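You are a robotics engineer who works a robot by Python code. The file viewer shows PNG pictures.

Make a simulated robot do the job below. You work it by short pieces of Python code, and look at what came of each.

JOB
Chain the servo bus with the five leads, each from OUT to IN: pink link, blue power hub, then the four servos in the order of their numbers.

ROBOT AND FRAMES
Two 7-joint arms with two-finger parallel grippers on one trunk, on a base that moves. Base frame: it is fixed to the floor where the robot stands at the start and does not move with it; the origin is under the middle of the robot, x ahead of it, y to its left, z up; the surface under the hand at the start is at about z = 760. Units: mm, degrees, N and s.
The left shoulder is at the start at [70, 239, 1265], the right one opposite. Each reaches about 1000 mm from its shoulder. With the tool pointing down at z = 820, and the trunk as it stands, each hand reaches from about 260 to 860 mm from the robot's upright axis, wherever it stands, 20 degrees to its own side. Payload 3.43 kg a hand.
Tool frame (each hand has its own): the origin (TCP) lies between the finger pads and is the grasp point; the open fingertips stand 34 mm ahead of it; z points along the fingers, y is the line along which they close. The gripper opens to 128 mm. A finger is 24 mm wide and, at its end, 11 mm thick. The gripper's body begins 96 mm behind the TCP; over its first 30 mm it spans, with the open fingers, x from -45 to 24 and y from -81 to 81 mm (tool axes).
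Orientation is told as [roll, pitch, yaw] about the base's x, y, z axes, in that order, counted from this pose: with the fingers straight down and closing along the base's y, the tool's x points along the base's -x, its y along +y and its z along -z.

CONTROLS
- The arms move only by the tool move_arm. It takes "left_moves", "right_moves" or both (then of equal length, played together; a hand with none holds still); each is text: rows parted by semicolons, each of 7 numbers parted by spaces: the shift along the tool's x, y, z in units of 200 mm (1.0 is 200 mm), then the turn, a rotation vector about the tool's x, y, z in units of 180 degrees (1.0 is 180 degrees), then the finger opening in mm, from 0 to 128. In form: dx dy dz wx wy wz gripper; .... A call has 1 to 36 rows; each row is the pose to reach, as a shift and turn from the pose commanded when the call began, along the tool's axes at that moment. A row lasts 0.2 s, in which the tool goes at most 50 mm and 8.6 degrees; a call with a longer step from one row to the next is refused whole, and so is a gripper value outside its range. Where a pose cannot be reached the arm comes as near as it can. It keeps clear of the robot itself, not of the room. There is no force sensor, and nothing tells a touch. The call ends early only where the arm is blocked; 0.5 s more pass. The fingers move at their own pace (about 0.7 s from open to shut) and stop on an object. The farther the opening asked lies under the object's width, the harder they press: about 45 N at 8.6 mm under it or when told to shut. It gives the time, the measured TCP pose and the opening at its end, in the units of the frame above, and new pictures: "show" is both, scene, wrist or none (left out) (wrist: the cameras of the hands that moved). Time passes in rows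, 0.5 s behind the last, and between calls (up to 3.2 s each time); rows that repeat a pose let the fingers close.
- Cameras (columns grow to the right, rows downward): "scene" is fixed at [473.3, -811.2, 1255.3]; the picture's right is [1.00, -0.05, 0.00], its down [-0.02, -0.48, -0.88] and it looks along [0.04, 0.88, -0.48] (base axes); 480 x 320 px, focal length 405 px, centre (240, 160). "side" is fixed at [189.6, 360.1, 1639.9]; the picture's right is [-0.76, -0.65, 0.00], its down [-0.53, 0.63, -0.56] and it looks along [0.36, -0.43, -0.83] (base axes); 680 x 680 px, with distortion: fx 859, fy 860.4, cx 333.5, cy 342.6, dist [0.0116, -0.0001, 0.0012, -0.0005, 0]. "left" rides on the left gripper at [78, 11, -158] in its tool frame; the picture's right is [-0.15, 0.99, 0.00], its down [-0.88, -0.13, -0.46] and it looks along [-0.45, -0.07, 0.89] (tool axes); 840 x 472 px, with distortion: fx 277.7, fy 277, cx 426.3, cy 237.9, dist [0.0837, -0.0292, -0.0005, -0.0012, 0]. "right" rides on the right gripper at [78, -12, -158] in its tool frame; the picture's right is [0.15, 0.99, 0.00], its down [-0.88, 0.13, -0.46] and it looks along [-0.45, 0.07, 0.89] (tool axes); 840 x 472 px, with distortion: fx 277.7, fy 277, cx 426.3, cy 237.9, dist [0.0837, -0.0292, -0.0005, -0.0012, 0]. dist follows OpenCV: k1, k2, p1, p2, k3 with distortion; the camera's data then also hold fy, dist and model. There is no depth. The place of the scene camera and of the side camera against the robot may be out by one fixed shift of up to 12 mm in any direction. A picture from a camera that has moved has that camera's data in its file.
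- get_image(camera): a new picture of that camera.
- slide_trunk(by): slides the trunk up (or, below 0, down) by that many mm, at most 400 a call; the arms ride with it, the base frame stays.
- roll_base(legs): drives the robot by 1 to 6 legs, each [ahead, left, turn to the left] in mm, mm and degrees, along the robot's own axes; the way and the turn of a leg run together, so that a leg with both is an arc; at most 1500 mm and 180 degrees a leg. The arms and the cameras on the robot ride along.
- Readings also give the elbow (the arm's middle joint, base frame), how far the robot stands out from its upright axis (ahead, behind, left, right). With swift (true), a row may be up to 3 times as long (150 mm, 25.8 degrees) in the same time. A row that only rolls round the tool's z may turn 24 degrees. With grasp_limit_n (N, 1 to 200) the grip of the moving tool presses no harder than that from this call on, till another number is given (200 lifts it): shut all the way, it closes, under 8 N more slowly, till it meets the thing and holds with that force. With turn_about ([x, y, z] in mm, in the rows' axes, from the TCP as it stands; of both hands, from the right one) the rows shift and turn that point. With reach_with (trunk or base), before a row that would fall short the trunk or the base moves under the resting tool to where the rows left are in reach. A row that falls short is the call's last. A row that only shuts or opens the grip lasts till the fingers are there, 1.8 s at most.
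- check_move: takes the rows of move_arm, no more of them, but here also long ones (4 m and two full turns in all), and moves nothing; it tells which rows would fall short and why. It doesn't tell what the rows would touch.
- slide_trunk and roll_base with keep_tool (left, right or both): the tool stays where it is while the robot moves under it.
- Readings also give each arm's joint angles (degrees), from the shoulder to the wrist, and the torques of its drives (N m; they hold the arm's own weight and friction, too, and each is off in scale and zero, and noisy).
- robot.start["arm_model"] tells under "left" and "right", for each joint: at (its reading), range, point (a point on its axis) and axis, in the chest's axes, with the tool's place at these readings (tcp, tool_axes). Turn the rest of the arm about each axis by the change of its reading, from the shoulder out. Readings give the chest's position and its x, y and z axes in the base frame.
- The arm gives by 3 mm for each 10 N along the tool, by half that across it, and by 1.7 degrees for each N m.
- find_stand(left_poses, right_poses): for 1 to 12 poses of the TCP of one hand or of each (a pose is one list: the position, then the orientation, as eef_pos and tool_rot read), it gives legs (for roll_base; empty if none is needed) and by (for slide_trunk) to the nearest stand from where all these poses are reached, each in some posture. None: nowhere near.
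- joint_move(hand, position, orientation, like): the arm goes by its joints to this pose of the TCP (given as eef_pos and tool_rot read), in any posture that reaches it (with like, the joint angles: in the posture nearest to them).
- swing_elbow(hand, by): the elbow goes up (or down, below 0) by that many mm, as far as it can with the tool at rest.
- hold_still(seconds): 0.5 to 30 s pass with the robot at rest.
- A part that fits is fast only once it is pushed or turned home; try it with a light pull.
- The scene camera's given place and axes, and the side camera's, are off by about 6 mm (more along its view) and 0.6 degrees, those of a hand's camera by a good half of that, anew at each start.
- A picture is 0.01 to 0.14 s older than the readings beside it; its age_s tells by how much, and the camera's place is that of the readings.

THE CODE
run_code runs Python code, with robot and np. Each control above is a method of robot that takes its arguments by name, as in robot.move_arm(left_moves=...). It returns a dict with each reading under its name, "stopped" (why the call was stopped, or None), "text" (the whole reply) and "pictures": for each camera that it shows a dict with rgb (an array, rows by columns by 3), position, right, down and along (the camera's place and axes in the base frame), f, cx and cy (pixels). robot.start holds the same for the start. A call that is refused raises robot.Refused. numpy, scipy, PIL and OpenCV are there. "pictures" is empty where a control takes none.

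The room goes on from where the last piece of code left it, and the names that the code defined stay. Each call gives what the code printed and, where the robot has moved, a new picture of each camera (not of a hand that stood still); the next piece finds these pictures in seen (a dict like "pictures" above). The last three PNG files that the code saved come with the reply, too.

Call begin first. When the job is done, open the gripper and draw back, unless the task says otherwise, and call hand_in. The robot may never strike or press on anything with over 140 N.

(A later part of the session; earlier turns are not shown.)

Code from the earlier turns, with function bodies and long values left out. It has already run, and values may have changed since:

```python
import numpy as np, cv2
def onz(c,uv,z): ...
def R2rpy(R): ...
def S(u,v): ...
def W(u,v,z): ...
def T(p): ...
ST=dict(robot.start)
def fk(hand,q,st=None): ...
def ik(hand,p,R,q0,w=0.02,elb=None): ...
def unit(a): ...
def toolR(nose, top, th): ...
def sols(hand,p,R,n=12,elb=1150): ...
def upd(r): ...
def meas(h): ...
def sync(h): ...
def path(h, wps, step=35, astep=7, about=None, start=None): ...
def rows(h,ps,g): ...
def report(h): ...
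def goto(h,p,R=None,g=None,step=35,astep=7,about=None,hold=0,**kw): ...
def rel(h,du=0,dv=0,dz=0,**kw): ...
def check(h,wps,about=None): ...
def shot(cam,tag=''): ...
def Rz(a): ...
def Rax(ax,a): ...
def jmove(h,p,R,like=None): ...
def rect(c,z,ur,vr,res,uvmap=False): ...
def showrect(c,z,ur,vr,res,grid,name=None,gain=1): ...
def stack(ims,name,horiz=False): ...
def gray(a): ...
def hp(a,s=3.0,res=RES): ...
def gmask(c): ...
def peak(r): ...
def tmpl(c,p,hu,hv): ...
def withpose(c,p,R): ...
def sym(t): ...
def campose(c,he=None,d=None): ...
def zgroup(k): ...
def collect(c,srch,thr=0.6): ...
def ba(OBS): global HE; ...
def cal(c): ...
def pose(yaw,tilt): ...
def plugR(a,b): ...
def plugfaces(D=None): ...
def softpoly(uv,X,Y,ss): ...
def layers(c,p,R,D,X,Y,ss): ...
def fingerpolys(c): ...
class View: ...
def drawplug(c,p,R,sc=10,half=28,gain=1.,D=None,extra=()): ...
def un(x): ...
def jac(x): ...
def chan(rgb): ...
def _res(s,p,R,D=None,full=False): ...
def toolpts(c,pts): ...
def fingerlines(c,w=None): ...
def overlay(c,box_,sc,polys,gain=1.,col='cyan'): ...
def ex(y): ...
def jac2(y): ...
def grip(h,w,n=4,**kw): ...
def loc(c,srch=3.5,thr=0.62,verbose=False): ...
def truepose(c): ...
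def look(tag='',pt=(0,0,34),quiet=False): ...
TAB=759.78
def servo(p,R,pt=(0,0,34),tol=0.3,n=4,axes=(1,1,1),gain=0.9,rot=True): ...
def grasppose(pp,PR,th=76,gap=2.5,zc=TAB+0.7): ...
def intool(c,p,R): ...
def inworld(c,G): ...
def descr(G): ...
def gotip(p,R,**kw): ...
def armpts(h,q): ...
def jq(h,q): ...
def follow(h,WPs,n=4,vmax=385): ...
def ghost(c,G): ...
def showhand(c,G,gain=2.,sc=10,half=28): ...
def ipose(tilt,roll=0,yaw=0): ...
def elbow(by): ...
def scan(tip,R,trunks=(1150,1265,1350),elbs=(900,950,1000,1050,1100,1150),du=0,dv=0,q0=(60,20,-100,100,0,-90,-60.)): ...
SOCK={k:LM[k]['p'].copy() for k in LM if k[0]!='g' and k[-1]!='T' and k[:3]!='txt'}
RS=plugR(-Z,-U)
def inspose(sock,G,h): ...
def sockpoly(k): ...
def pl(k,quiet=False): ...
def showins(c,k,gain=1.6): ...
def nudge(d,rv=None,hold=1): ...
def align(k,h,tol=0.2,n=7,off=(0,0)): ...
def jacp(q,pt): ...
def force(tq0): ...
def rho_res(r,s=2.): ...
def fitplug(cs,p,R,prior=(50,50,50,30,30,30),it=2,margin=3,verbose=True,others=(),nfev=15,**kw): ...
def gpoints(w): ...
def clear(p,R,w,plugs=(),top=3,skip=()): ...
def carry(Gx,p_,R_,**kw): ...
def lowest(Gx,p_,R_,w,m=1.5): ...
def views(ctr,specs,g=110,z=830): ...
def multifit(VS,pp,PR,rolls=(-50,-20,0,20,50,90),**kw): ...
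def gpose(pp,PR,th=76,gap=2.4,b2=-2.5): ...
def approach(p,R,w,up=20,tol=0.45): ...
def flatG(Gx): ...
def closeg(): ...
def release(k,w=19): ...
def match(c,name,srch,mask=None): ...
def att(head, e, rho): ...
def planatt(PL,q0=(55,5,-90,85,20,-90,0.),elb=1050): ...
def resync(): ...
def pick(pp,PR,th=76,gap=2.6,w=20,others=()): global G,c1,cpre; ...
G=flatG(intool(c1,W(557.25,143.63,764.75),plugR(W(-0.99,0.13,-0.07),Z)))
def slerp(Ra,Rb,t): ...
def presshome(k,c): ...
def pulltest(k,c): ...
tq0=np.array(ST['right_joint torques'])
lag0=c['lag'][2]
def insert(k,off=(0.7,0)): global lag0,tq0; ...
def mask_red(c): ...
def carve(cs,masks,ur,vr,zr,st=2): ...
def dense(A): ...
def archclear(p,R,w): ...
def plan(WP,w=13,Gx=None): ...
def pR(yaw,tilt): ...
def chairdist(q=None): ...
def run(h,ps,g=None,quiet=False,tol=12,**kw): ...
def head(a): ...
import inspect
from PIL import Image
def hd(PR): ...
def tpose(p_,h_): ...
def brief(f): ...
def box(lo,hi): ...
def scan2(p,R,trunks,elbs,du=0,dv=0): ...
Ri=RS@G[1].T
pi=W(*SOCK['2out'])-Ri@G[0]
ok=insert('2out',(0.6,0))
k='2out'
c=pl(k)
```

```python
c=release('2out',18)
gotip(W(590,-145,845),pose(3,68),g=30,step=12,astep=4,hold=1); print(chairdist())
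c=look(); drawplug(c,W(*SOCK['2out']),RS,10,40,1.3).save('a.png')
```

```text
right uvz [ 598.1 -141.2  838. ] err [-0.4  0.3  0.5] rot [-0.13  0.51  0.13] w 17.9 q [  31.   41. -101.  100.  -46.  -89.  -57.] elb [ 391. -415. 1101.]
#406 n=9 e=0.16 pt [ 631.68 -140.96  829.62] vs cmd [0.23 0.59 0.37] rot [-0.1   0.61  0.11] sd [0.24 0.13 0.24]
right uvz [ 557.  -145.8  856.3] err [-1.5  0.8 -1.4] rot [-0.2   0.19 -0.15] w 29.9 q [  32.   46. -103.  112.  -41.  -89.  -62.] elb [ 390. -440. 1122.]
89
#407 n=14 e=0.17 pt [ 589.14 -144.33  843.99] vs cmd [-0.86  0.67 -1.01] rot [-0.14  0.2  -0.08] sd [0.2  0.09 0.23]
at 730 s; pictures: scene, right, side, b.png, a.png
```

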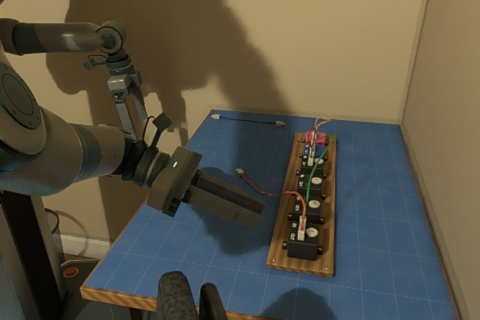

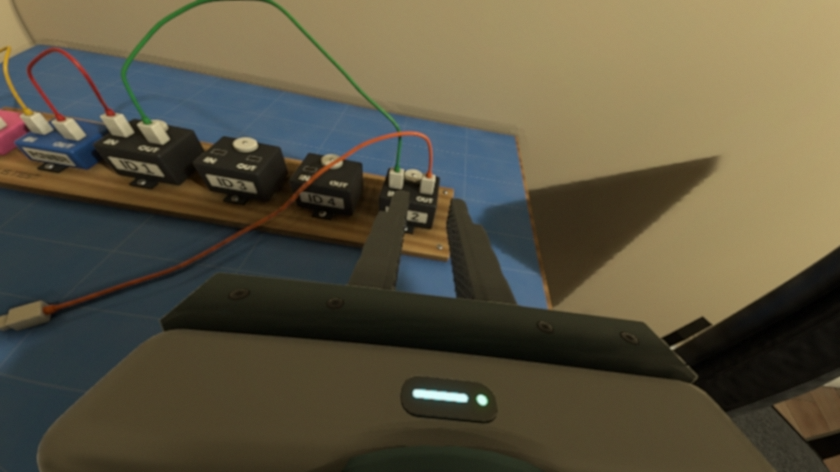

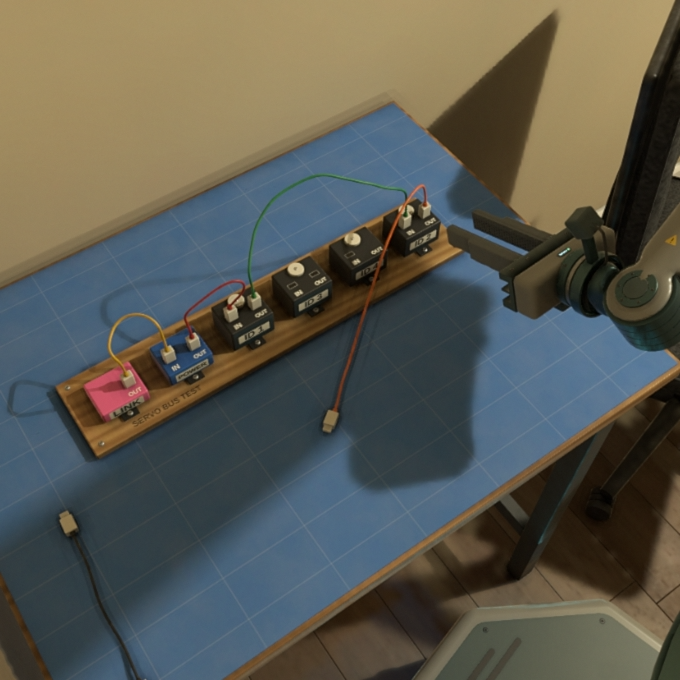

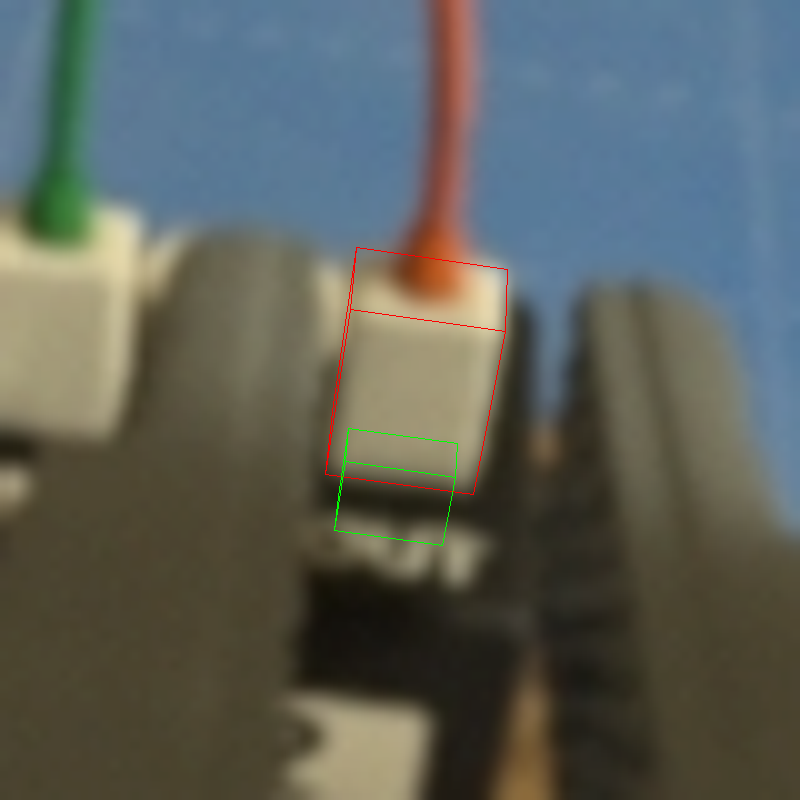

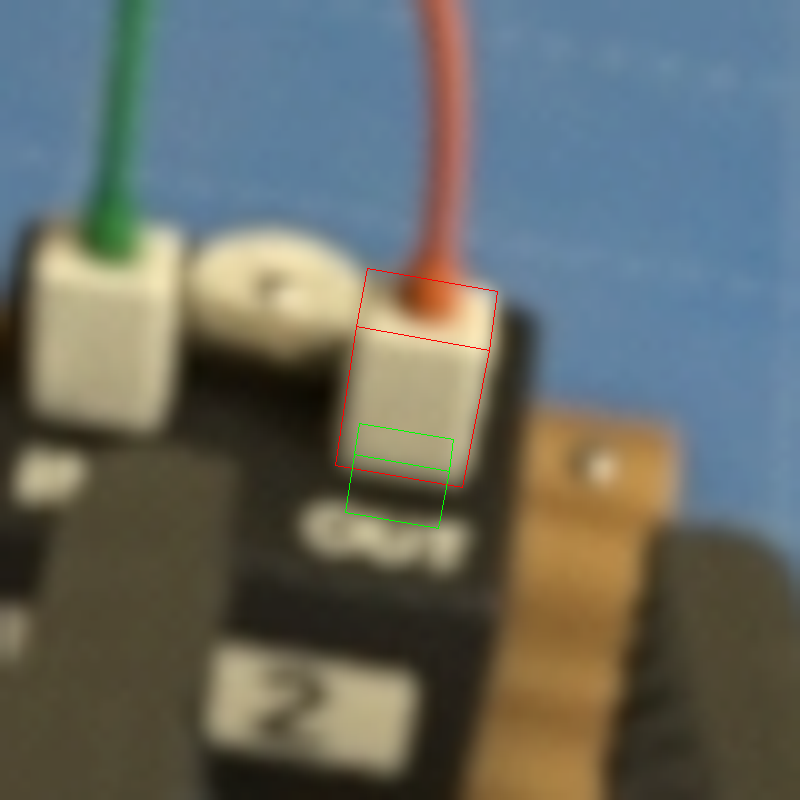

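```python
cs=shot('side'); g0=onz(cs,np.array([330,421]),765); print(T(g0))
gotip(W(520,-100,880),pose(8,40),g=50,step=15,astep=5,hold=1,quiet=True); print(chairdist())
gotip(W(470,40,880),pose(0,20),g=70,step=20,astep=5,hold=1); print(chairdist())
ctr=np.array(g0); VS=views(ctr,[(10,15),(-45,8),(-100,0)],g=80,z=835)
print([c_['n'] for c_ in VS])
pp=ctr+W(-3,4,0); PR=head(125)
stack([drawplug(c_,pp,PR,6,50,1.5) for c_ in VS],'a.png',True)
```

```text
[493.43 120.93 765.  ]
94
right uvz [459.   41.3 912.2] err [0.6 1.3 0.3] rot [-0.19  0.3   0.05] w 69.8 q [  42.   25.  -86.  124.   25. -105.  -75.] elb [ 462. -287. 1104.]
   chair gap 68
68
right uvz [495.4 113.2 867.4] err [-0.8  0.8 -1.6] rot [-0.13  0.43  0.01] w 79.7 q [  26.    8.  -50.  100.   26. -109.  -10.] elb [ 367. -192. 1025.]
[25, 23, 23]
at 743 s; pictures: scene, right, side, a.png
```

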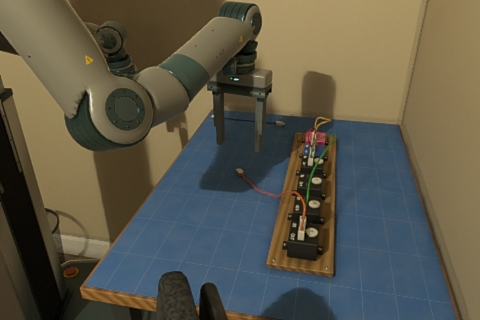

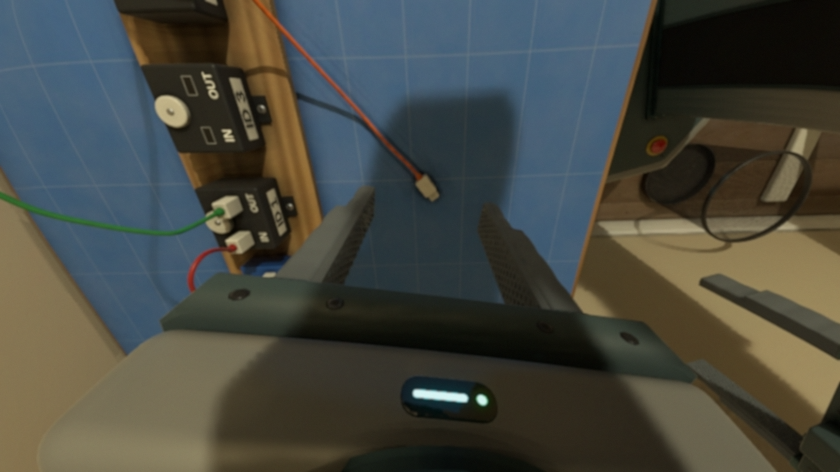

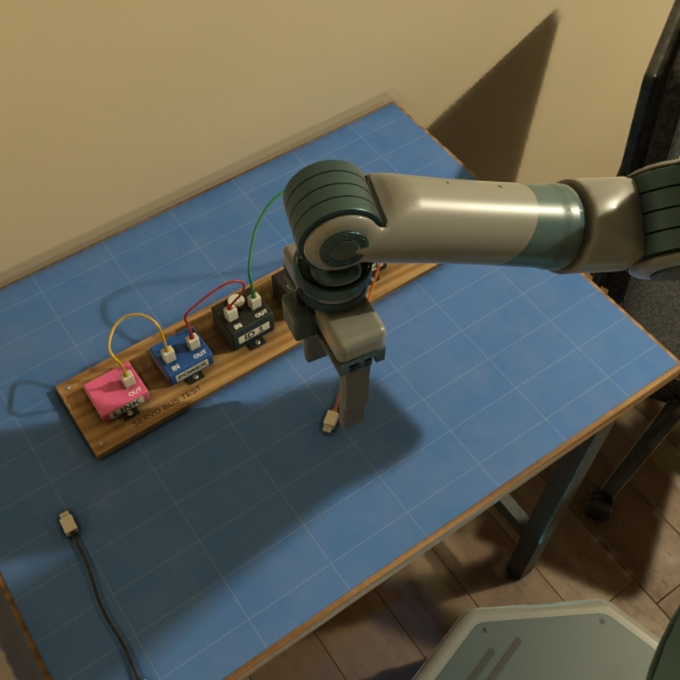

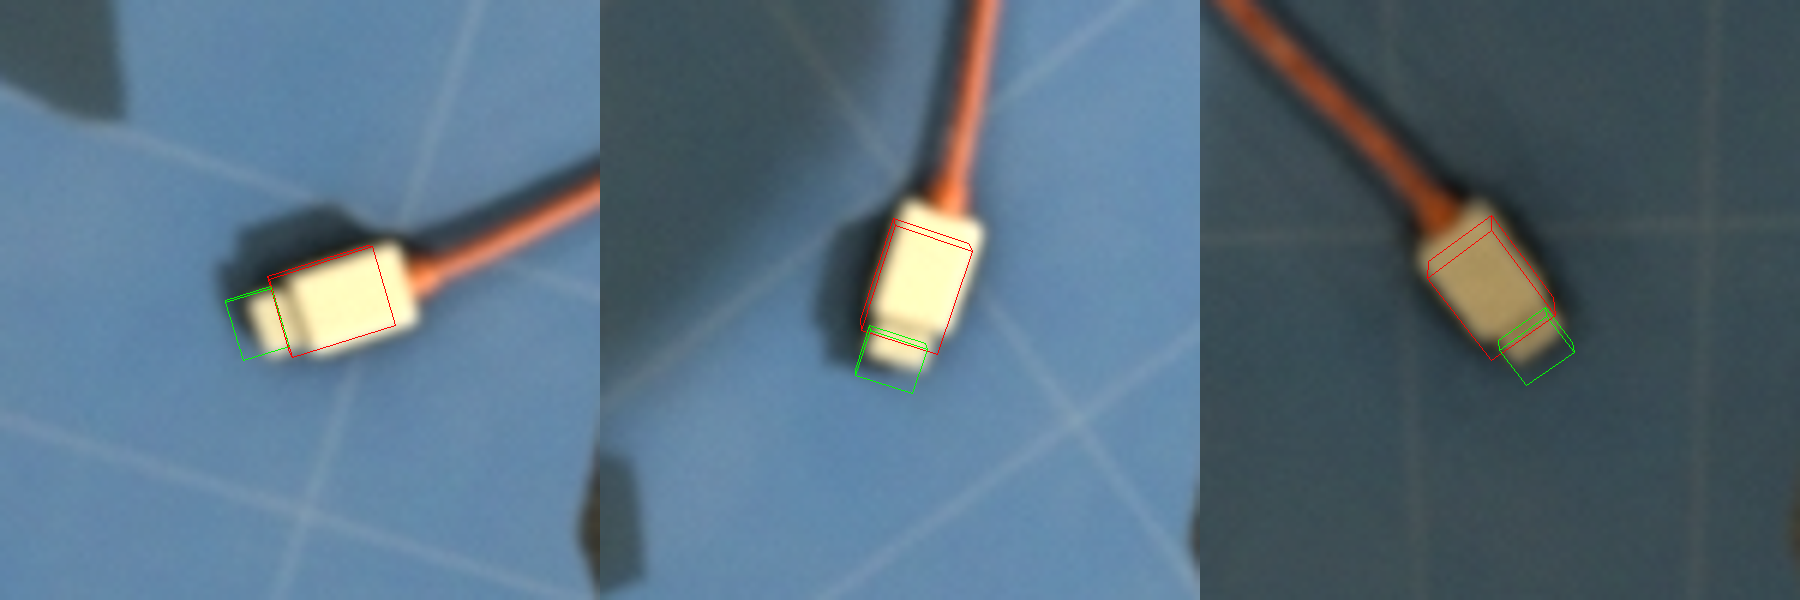

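```python
p0=pp+W(1.5,-3,4)
res=multifit(VS,p0,head(125)@Rax([0,1,0],-20),rolls=(-25,0,25),it=3)
_,pp,PR=res[0]; print(hd(PR), 'pitch',np.degrees(np.arcsin(PR[2,0])),'roll',np.degrees(np.arcsin(PR[2,1])))
allp=np.vstack([P for P,_ in sum(plugfaces(),[])])@PR.T+pp; print('lowest',allp[:,2].min()-TAB)
stack([drawplug(c_,pp,PR,10,28,1.4) for c_ in VS],'a.png',True)
elbow(90)
```

```text
plug [491.97 121.28 765.85] a [-0.58  0.81 -0.04] b [-0.01  0.04  1.  ] rms 1.39 sd [0.06 0.08 0.16 0.43 0.37 0.19]
plug [491.95 121.29 765.99] a [-0.58  0.82 -0.  ] b [0.01 0.01 1.  ] rms 1.40 sd [0.06 0.03 0.18 0.44 0.61 0.18]
plug [491.98 121.28 765.88] a [-0.58  0.82 -0.04] b [-0.01  0.04  1.  ] rms 1.39 sd [0.05 0.07 0.15 0.43 0.33 0.2 ]
125.32790686561893 pitch -2.0643797964484065 roll 0.5632541014981899
lowest 1.3057756073533255
chest axes: [[1.0, -0.0028, -0.0019], [0.0028, 1.0, -0.0002], [0.0019, 0.0002, 1.0]]
right uvz [495.8 112.8 867. ] err [-0.4  0.4 -2. ] rot [-0.28  0.15  0.21] w 79.7 q [ 46.  18. -79. 100.  48. -93.  12.] elb [ 480. -226. 1110.]
at 744 s; pictures: scene, side, a.png
```

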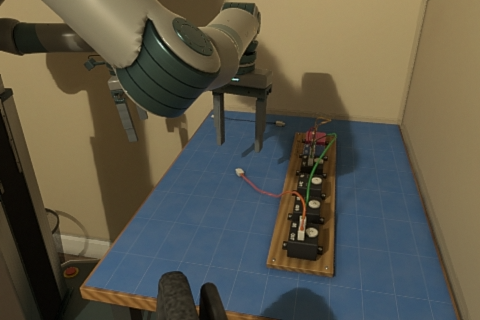

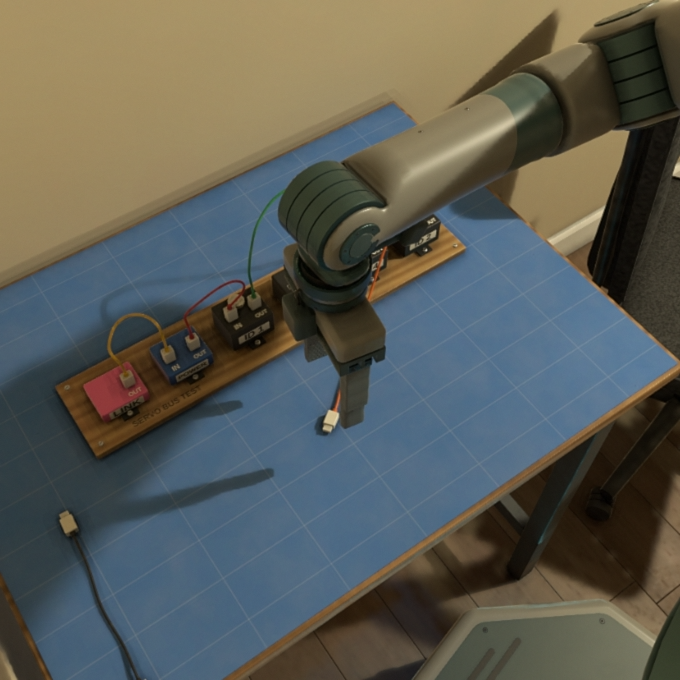

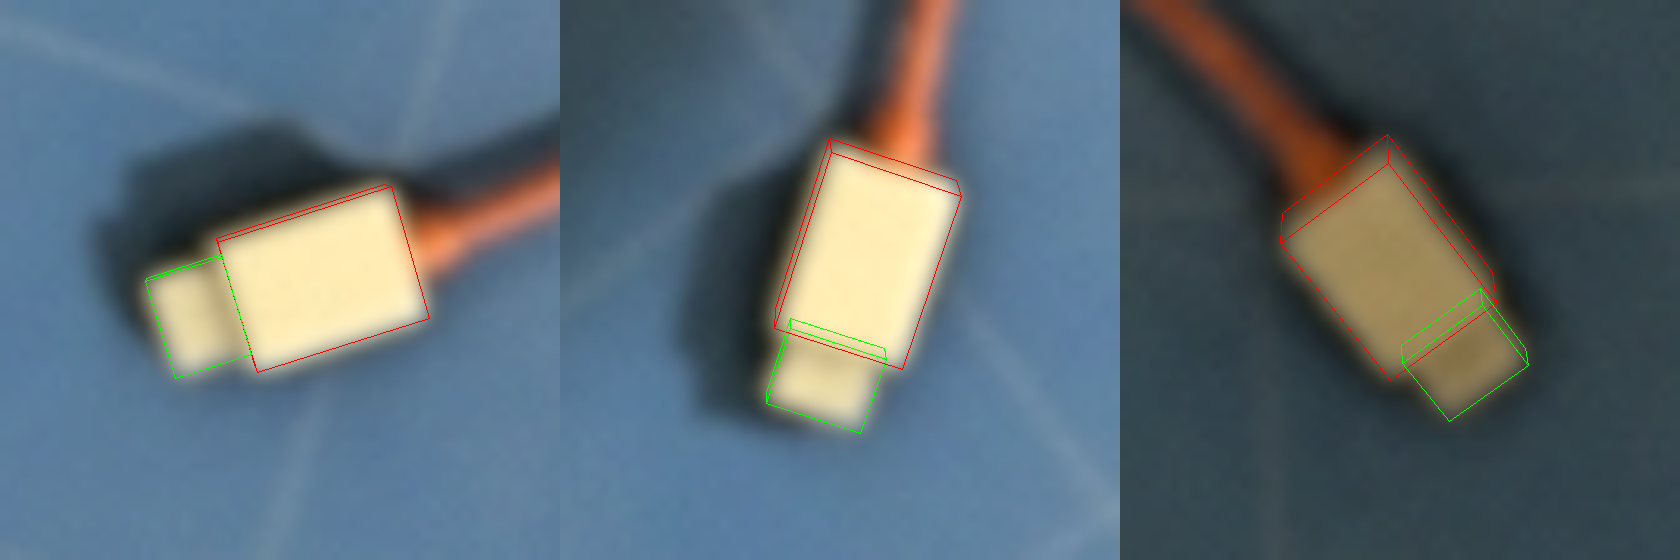

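```python
pz=pp.copy(); pz[2]=TAB+4.95
pz,PR=fitplug(VS,pz,head(125.3),prior=(10,10,.01,.01,.01,20)); print(hd(PR))
resync(); pick(pz,PR,th=76,gap=2.6,w=20)
```

```text
plug [491.86 121.4  764.73] a [-0.58  0.82 -0.  ] b [0. 0. 1.] rms 1.47 sd [0.04 0.03 0.01 0.01 0.01 0.16]
125.19807473303678
[(0.7, 'table'), (3.5, 'plug0'), (73.1, 'board'), (73.6, '1out')]
right uvz [508.1  99.6 816.4] err [0.5 0.5 0.6] rot [ 0.13  0.33 -0.14] w 19.9 q [ 46.  24. -84.  93.  59. -70. -43.] elb [ 483. -271. 1123.]
  servo #413 n=17 err [-0.18 -0.16  0.22] rot [-0.04 -0.3   0.12]
  servo #414 n=15 err [-1.03 -0.29 -2.65] rot [-0.03 -0.27  0.15]
  servo #415 n=14 err [ 0.    0.69 -0.61] rot [ 0.   -0.24  0.17]
  servo #416 n=14 err [ 0.52  0.02 -0.71] rot [-0.   -0.22  0.17]
  servo #417 n=13 err [-0.21 -0.35  0.14] rot [-0.05 -0.25  0.15]
in hand: pos [-14.01   0.42  36.01] th 75.82 a_y 0.15 b_y 0.18 C2(a,w,b) [-2.44 -0.42  1.45] C1 [-25.71  -0.34  -4.43]
right uvz [506.3 103.  795.6] err [ 1.5  0.1 -0.4] rot [ 0.11 -0.16 -0.13] w 11.7 q [ 45.  23. -84.  90.  58. -68. -44.] elb [ 475. -268. 1115.]
#418 n=14 e=0.18 pt [500.67 110.24 762.79] vs cmd [ 0.61  0.68 -0.24] rot [ 0.09 -0.13 -0.16] sd [0.05 0.05 0.05]
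in hand: pos [-14.25   0.    35.55] th 76.00 a_y 0.00 b_y -0.00 C2(a,w,b) [-2.55  0.    0.96] C1 [-25.84   0.    -4.85]
at 753 s; pictures: scene, right, side, a.png
```

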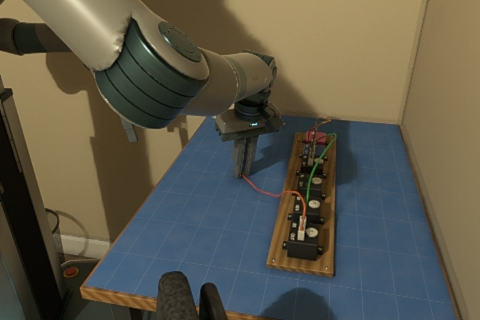

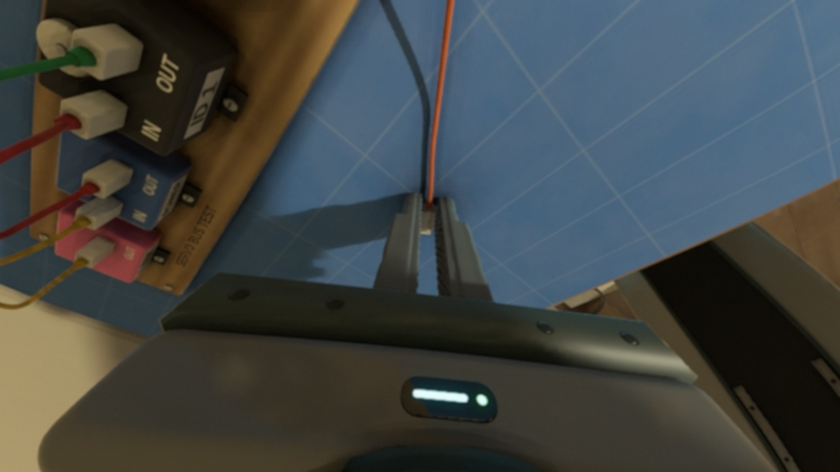

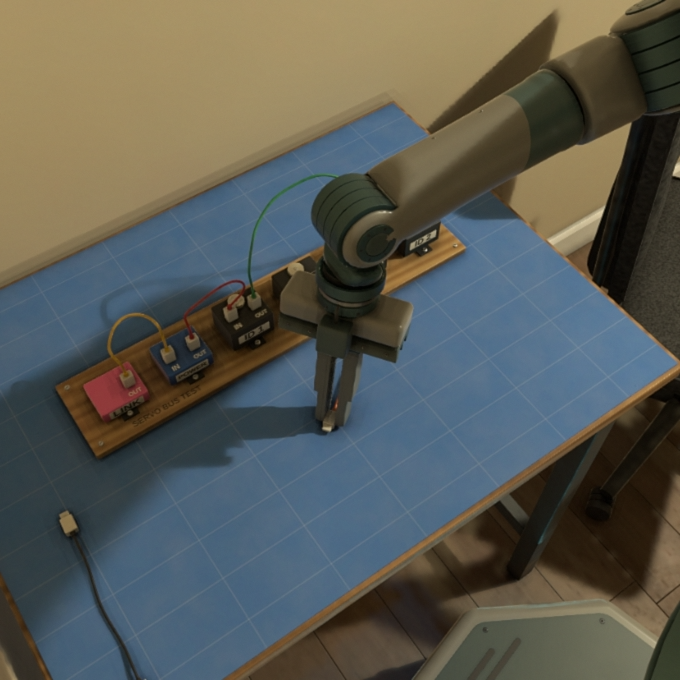

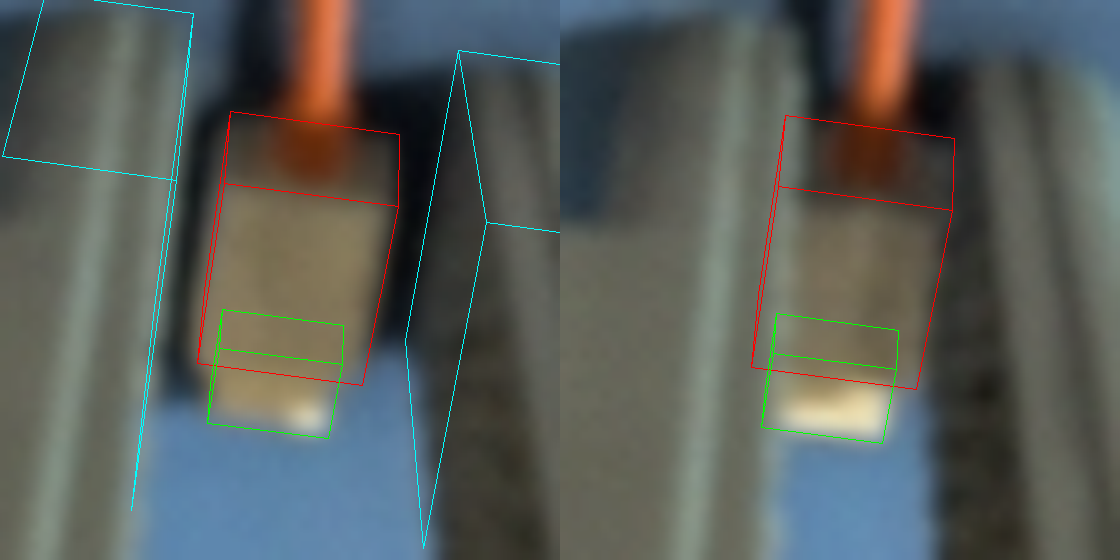

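```python
WP=[((498,113,790),att(-55,12,0)),((540,98,830),att(-40,30,15)),((598,78,858),att(-22,50,20)),((645,64,852),att(-10,72,10)),((656.3,61.3,832),RS)]
plan(WP)
q=np.array(ST['right_joint angles'],float)
for P_,R_ in WP:
    Rt=R_@G[1].T; q,er=ik('right',W(*P_)-Rt@G[0],Rt,q); print(q.round(),round(er,2),T(fk('right',q)[2][3]).round(),chairdist(q))
for P_,R_ in WP[:3]:
    carry(G,W(*P_),R_,step=12,astep=4)
c=look(); showhand(c,G,1.6).save('a.png')
```

```text
(498, 113, 790) (10.5, 'table') arch 48.3
(540, 98, 830) (37.7, 'table') arch 77.7
(598, 78, 858) (63.7, '3') arch 50.5
(645, 64, 852) (42.1, '1out') arch 45.8
(656.3, 61.3, 832) (22.8, '3horn') arch 49.4
[ 49.  19. -87.  93.  52. -80. -35.] 0.0 [ 490. -237. 1130.] 112
[ 55.  21. -98. 106.  32. -85. -39.] 0.0 [ 511. -242. 1159.] 125
[  61.   23. -110.  110.   14.  -84.  -50.] 0.0 [ 531. -257. 1194.] 142
[  60.   17. -119.  101.   -1.  -94.  -51.] 0.0 [ 525. -216. 1177.] 157
[  54.   11. -126.   86.  -15. -102.  -46.] 0.0 [ 492. -176. 1133.] 164
right uvz [507.2 101.4 824.8] err [ 0.3  1.1 -0.2] rot [-0.06  0.08 -0.08] w 11.7 q [ 50.  20. -88.  94.  52. -80. -33.] elb [ 495. -237. 1132.]
right uvz [537.4  89.  866.3] err [-0.8  0.  -0.9] rot [-0.07  0.08 -0.06] w 11.7 q [ 55.  21. -99. 106.  32. -86. -37.] elb [ 515. -238. 1160.]
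right uvz [587.4  71.1 894.9] err [0.7 0.  1. ] rot [ 0.01  0.06 -0.11] w 11.7 q [  61.   23. -110.  111.   14.  -85.  -49.] elb [ 535. -256. 1195.]
#419 n=28 e=0.10 pt [608.53  74.52 868.77] vs cmd [ 0.52 -0.16  1.07] rot [ 0.06  0.18 -0.18] sd [0.07 0.08 0.08]
at 758 s; pictures: scene, right, side, a.png
```

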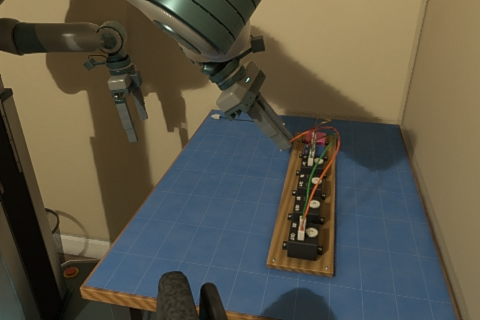

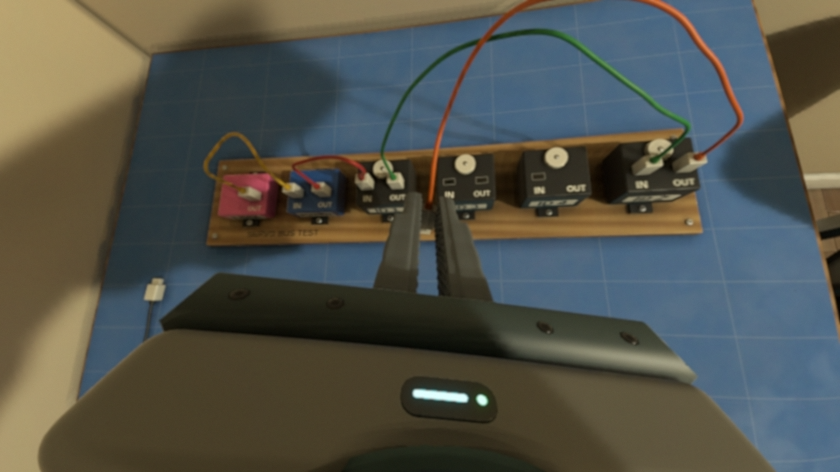

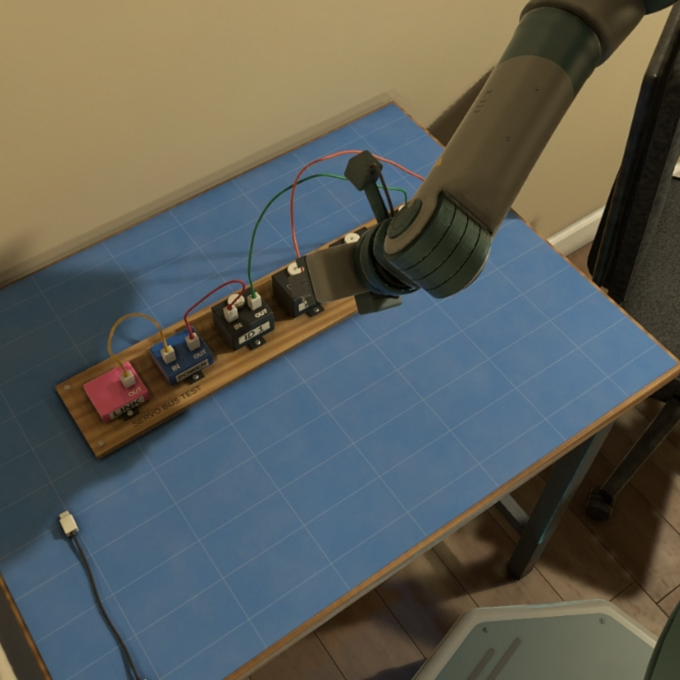

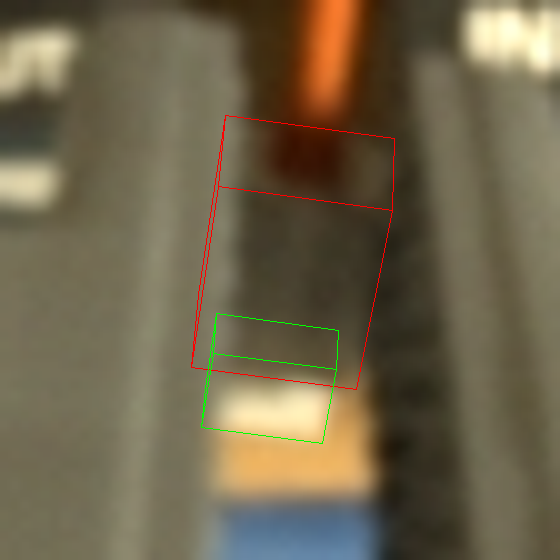

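```python
for P_,R_ in WP[3:]:
    carry(G,W(*P_),R_,step=12,astep=4,hold=1)
c=look(); showhand(c,G,2).save('c.png')
assert ST['right_joint angles'][5]>-110
ok=insert('3in',(0.6,0)); print(ok, chairdist())
```

```text
right uvz [621.3  62.9 882.1] err [-0.9  0.3 -0.7] rot [ 0.1   0.11 -0.11] w 11.7 q [  60.   17. -120.  102.   -1.  -95.  -50.] elb [ 528. -215. 1178.]
right uvz [625.8  62.2 855.6] err [0.6 0.9 1.2] rot [ 0.12  0.2  -0.1 ] w 11.7 q [  53.   12. -124.   87.  -17. -103.  -48.] elb [ 490. -181. 1127.]
#420 n=13 e=0.10 pt [658.22  61.8  846.92] vs cmd [-0.03  0.5   0.73] rot [ 0.17  0.29 -0.11] sd [0.08 0.09 0.06]
right uvz [623.9  61.3 842.8] err [-1.9 -0.   0.3] rot [ 0.1  0.3 -0.2] w 11.7 q [  49.   12. -121.   85.  -20. -100.  -50.] elb [ 476. -189. 1111.]
 #421 n=14 nose du,dv -0.22  0.25  shoulder h 14.29 rot [ 0.14  0.26 -0.27] lag [-0.78  0.23  0.29] tq [22.22, 0.51, 6.14, 4.07, -0.59, -0.08, 0.44] 11.7
 #422 n=14 nose du,dv  0.53  0.52  shoulder h 11.67 rot [ 0.14  0.18 -0.19] lag [-0.53  0.65  0.86] tq [22.0, 0.01, 5.57, 4.28, -0.6, 0.02, 0.42] 11.7
 #423 n=15 nose du,dv  0.52 -0.25  shoulder h  9.42 rot [ 0.13  0.25 -0.16] lag [-0.58  0.2  -0.29] tq [22.75, 0.47, 6.47, 4.43, -0.58, -0.24, 0.36] 11.7
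 #424 n=13 nose du,dv  0.11  0.08  shoulder h 10.34 rot [ 0.15  0.26 -0.12] lag [-1.03  0.38  0.09] tq [24.53, 1.48, 6.33, 4.4, -0.49, -0.38, 0.26] 11.7
 #425 n=14 nose du,dv  0.18  0.02  shoulder h 10.56 rot [ 0.14  0.29 -0.16] lag [-1.25  0.37  0.34] tq [24.05, -0.11, 6.93, 4.24, -0.77, -0.23, 0.42] 11.7
 #426 n=14 nose du,dv  1.14 -0.58  shoulder h 10.57 rot [ 0.13  0.31 -0.17] lag [-0.54 -0.22  0.51] tq [22.96, 0.77, 6.27, 4.05, -0.63, -0.18, 0.51] 11.7
 #427 n=13 nose du,dv  0.91  0.51  shoulder h 10.67 rot [ 0.13  0.31 -0.16] lag [-0.44  0.52  0.77] tq [22.83, -0.73, 6.73, 3.81, -0.57, -0.3, 0.26] 11.7
 #428 n=13 nose du,dv  0.90 -0.16  shoulder h  9.80 rot [ 0.15  0.26 -0.15] lag [-0.27  0.15  0.12] tq [22.24, 0.07, 5.39, 4.02, -0.72, -0.12, 0.4] 11.7
  #430 n=14 du  0.71 dv  0.03 h  7.49 lag -0.0 Fz   1.7 w 11.7
  #431 n=12 du  0.77 dv  0.23 h  6.92 lag  0.6 Fz   2.1 w 11.7
  #432 n=15 du  0.75 dv  0.21 h  6.09 lag  1.0 Fz   2.6 w 11.7
  #433 n=13 du  0.76 dv  0.12 h  5.76 lag  1.9 Fz   4.6 w 11.7
  #434 n=11 du  0.73 dv  0.08 h  4.85 lag  2.2 Fz   6.5 w 11.7
  #435 n=13 du  0.74 dv  0.09 h  4.32 lag  2.8 Fz   8.3 w 11.7
  #436 n=12 du  0.71 dv  0.15 h  3.53 lag  3.2 Fz  10.1 w 11.7
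  #437 n=13 du  0.72 dv  0.28 h  1.03 lag  1.9 Fz   7.8 w 11.7
  #438 n=14 du  0.73 dv  0.29 h  0.07 lag  2.2 Fz   8.3 w 11.7
  #439 n=13 du  0.75 dv  0.31 h  0.04 lag  3.3 Fz  11.8 w 11.7
  #440 n=12 du  0.79 dv  0.34 h -0.02 lag  4.5 Fz  12.2 w 11.7
  #441 n=14 du  0.81 dv  0.34 h -0.08 lag  5.6 Fz  15.1 w 11.7
  pull: h 0.00 (was -0.08) Fz -3.3
  press again: h 0.04 Fz 9.3
  rest: h 0.02 Fz 2.6
True 142
at 776 s; pictures: scene, right, side, c.png, a.png
```

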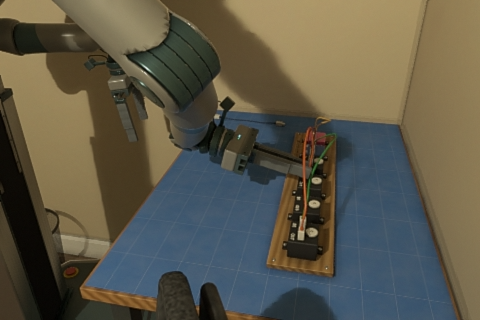

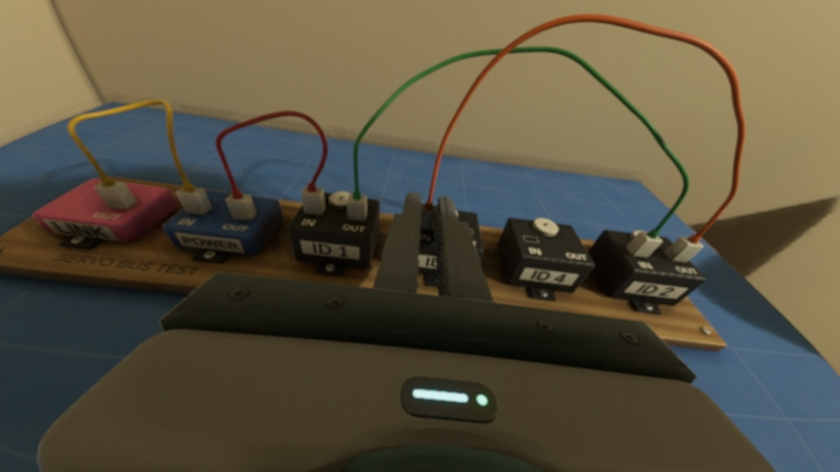

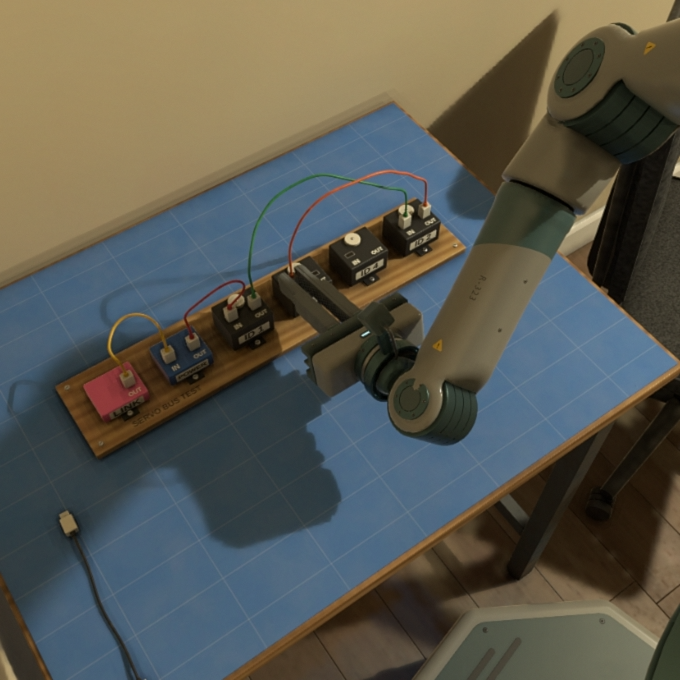

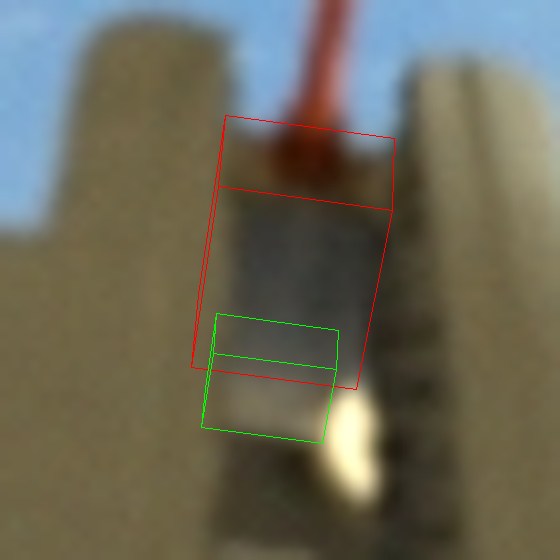

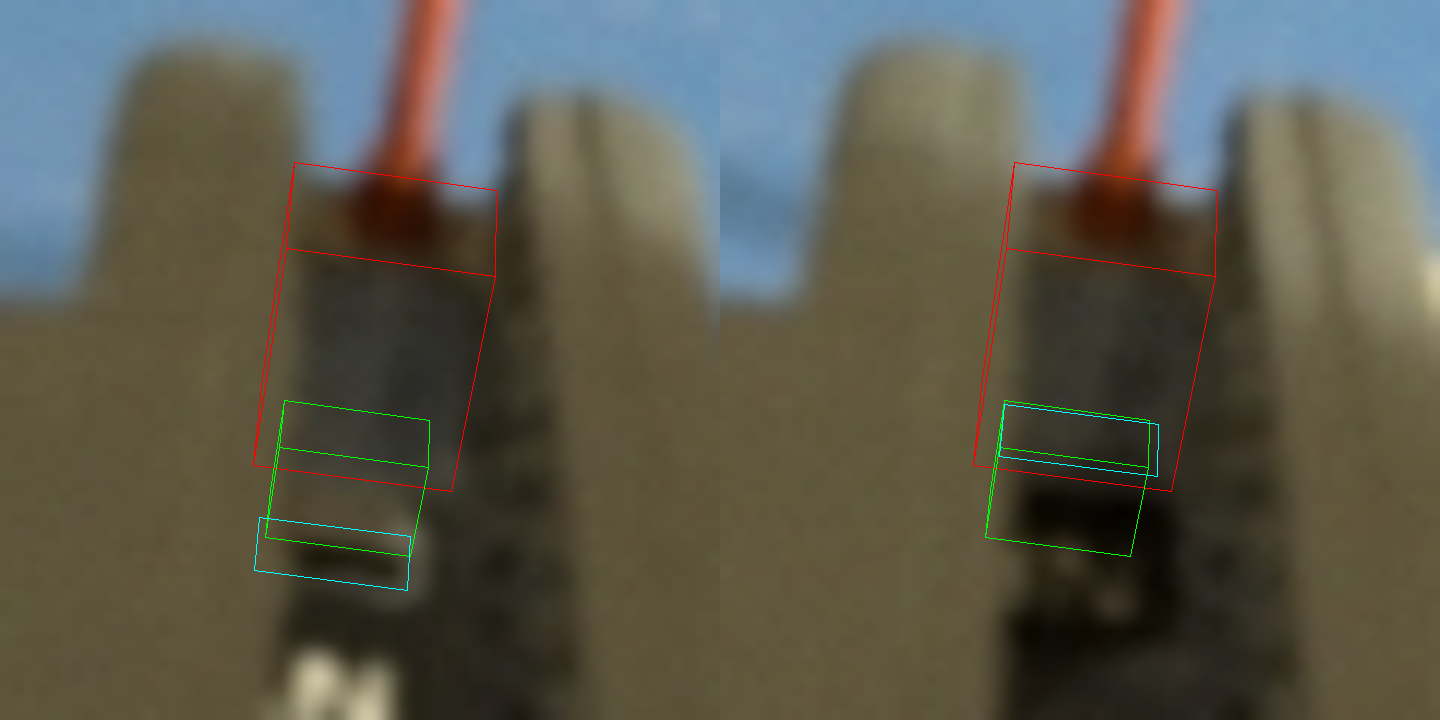

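```python
c=release('3in',19)
gotip(W(590,61,860),pose(8,62),g=30,step=12,astep=4,hold=1,quiet=True)
gotip(W(520,100,870),pose(10,25),g=50,step=15,astep=5,hold=1)
print(ST['chest position'], T(ST['left_eef_pos']) if 'left_eef_pos' in ST else [k for k in ST])
print(T(fk('left',ST['left_joint angles'])[2]).round())
c=look(); Image.fromarray(c['rgb']).resize((1680,944)).save('a.png')
```

```text
right uvz [597.7  62.1 837.1] err [-1.4  1.   0.2] rot [0.07 0.2  0.  ] w 18.7 q [  46.   12. -119.   86.  -24. -102.  -52.] elb [ 464. -194. 1092.]
#447 n=14 e=0.11 pt [631.82  62.11 828.4 ] vs cmd [-0.29  1.07 -0.28] rot [ 0.14  0.26 -0.02] sd [0.07 0.08 0.07]
right uvz [506.6  97.5 902.4] err [ 0.7 -0.   1.6] rot [ 0.34  0.16 -0.02] w 49.8 q [  58.   20. -102.  115.   28.  -90.  -74.] elb [ 525. -237. 1171.]
[37.1, -1.1, 1400.8] [147.47 312.09 787.5 ]
[[  57.  182. 1401.]
 [  38.  256. 1401.]
 [ -43.  237. 1304.]
 [-209.  200. 1054.]
 [-105.  230. 1022.]
 [ 115.  291. 1022.]
 [ 123.  295.  968.]]
#448 n=32 e=0.09 pt [520.37  99.91 870.31] vs cmd [ 0.37 -0.09  0.31] rot [ 0.3   0.28 -0.05] sd [0.08 0.08 0.05]
at 784 s; pictures: scene, right, side, b.png, a.png
```

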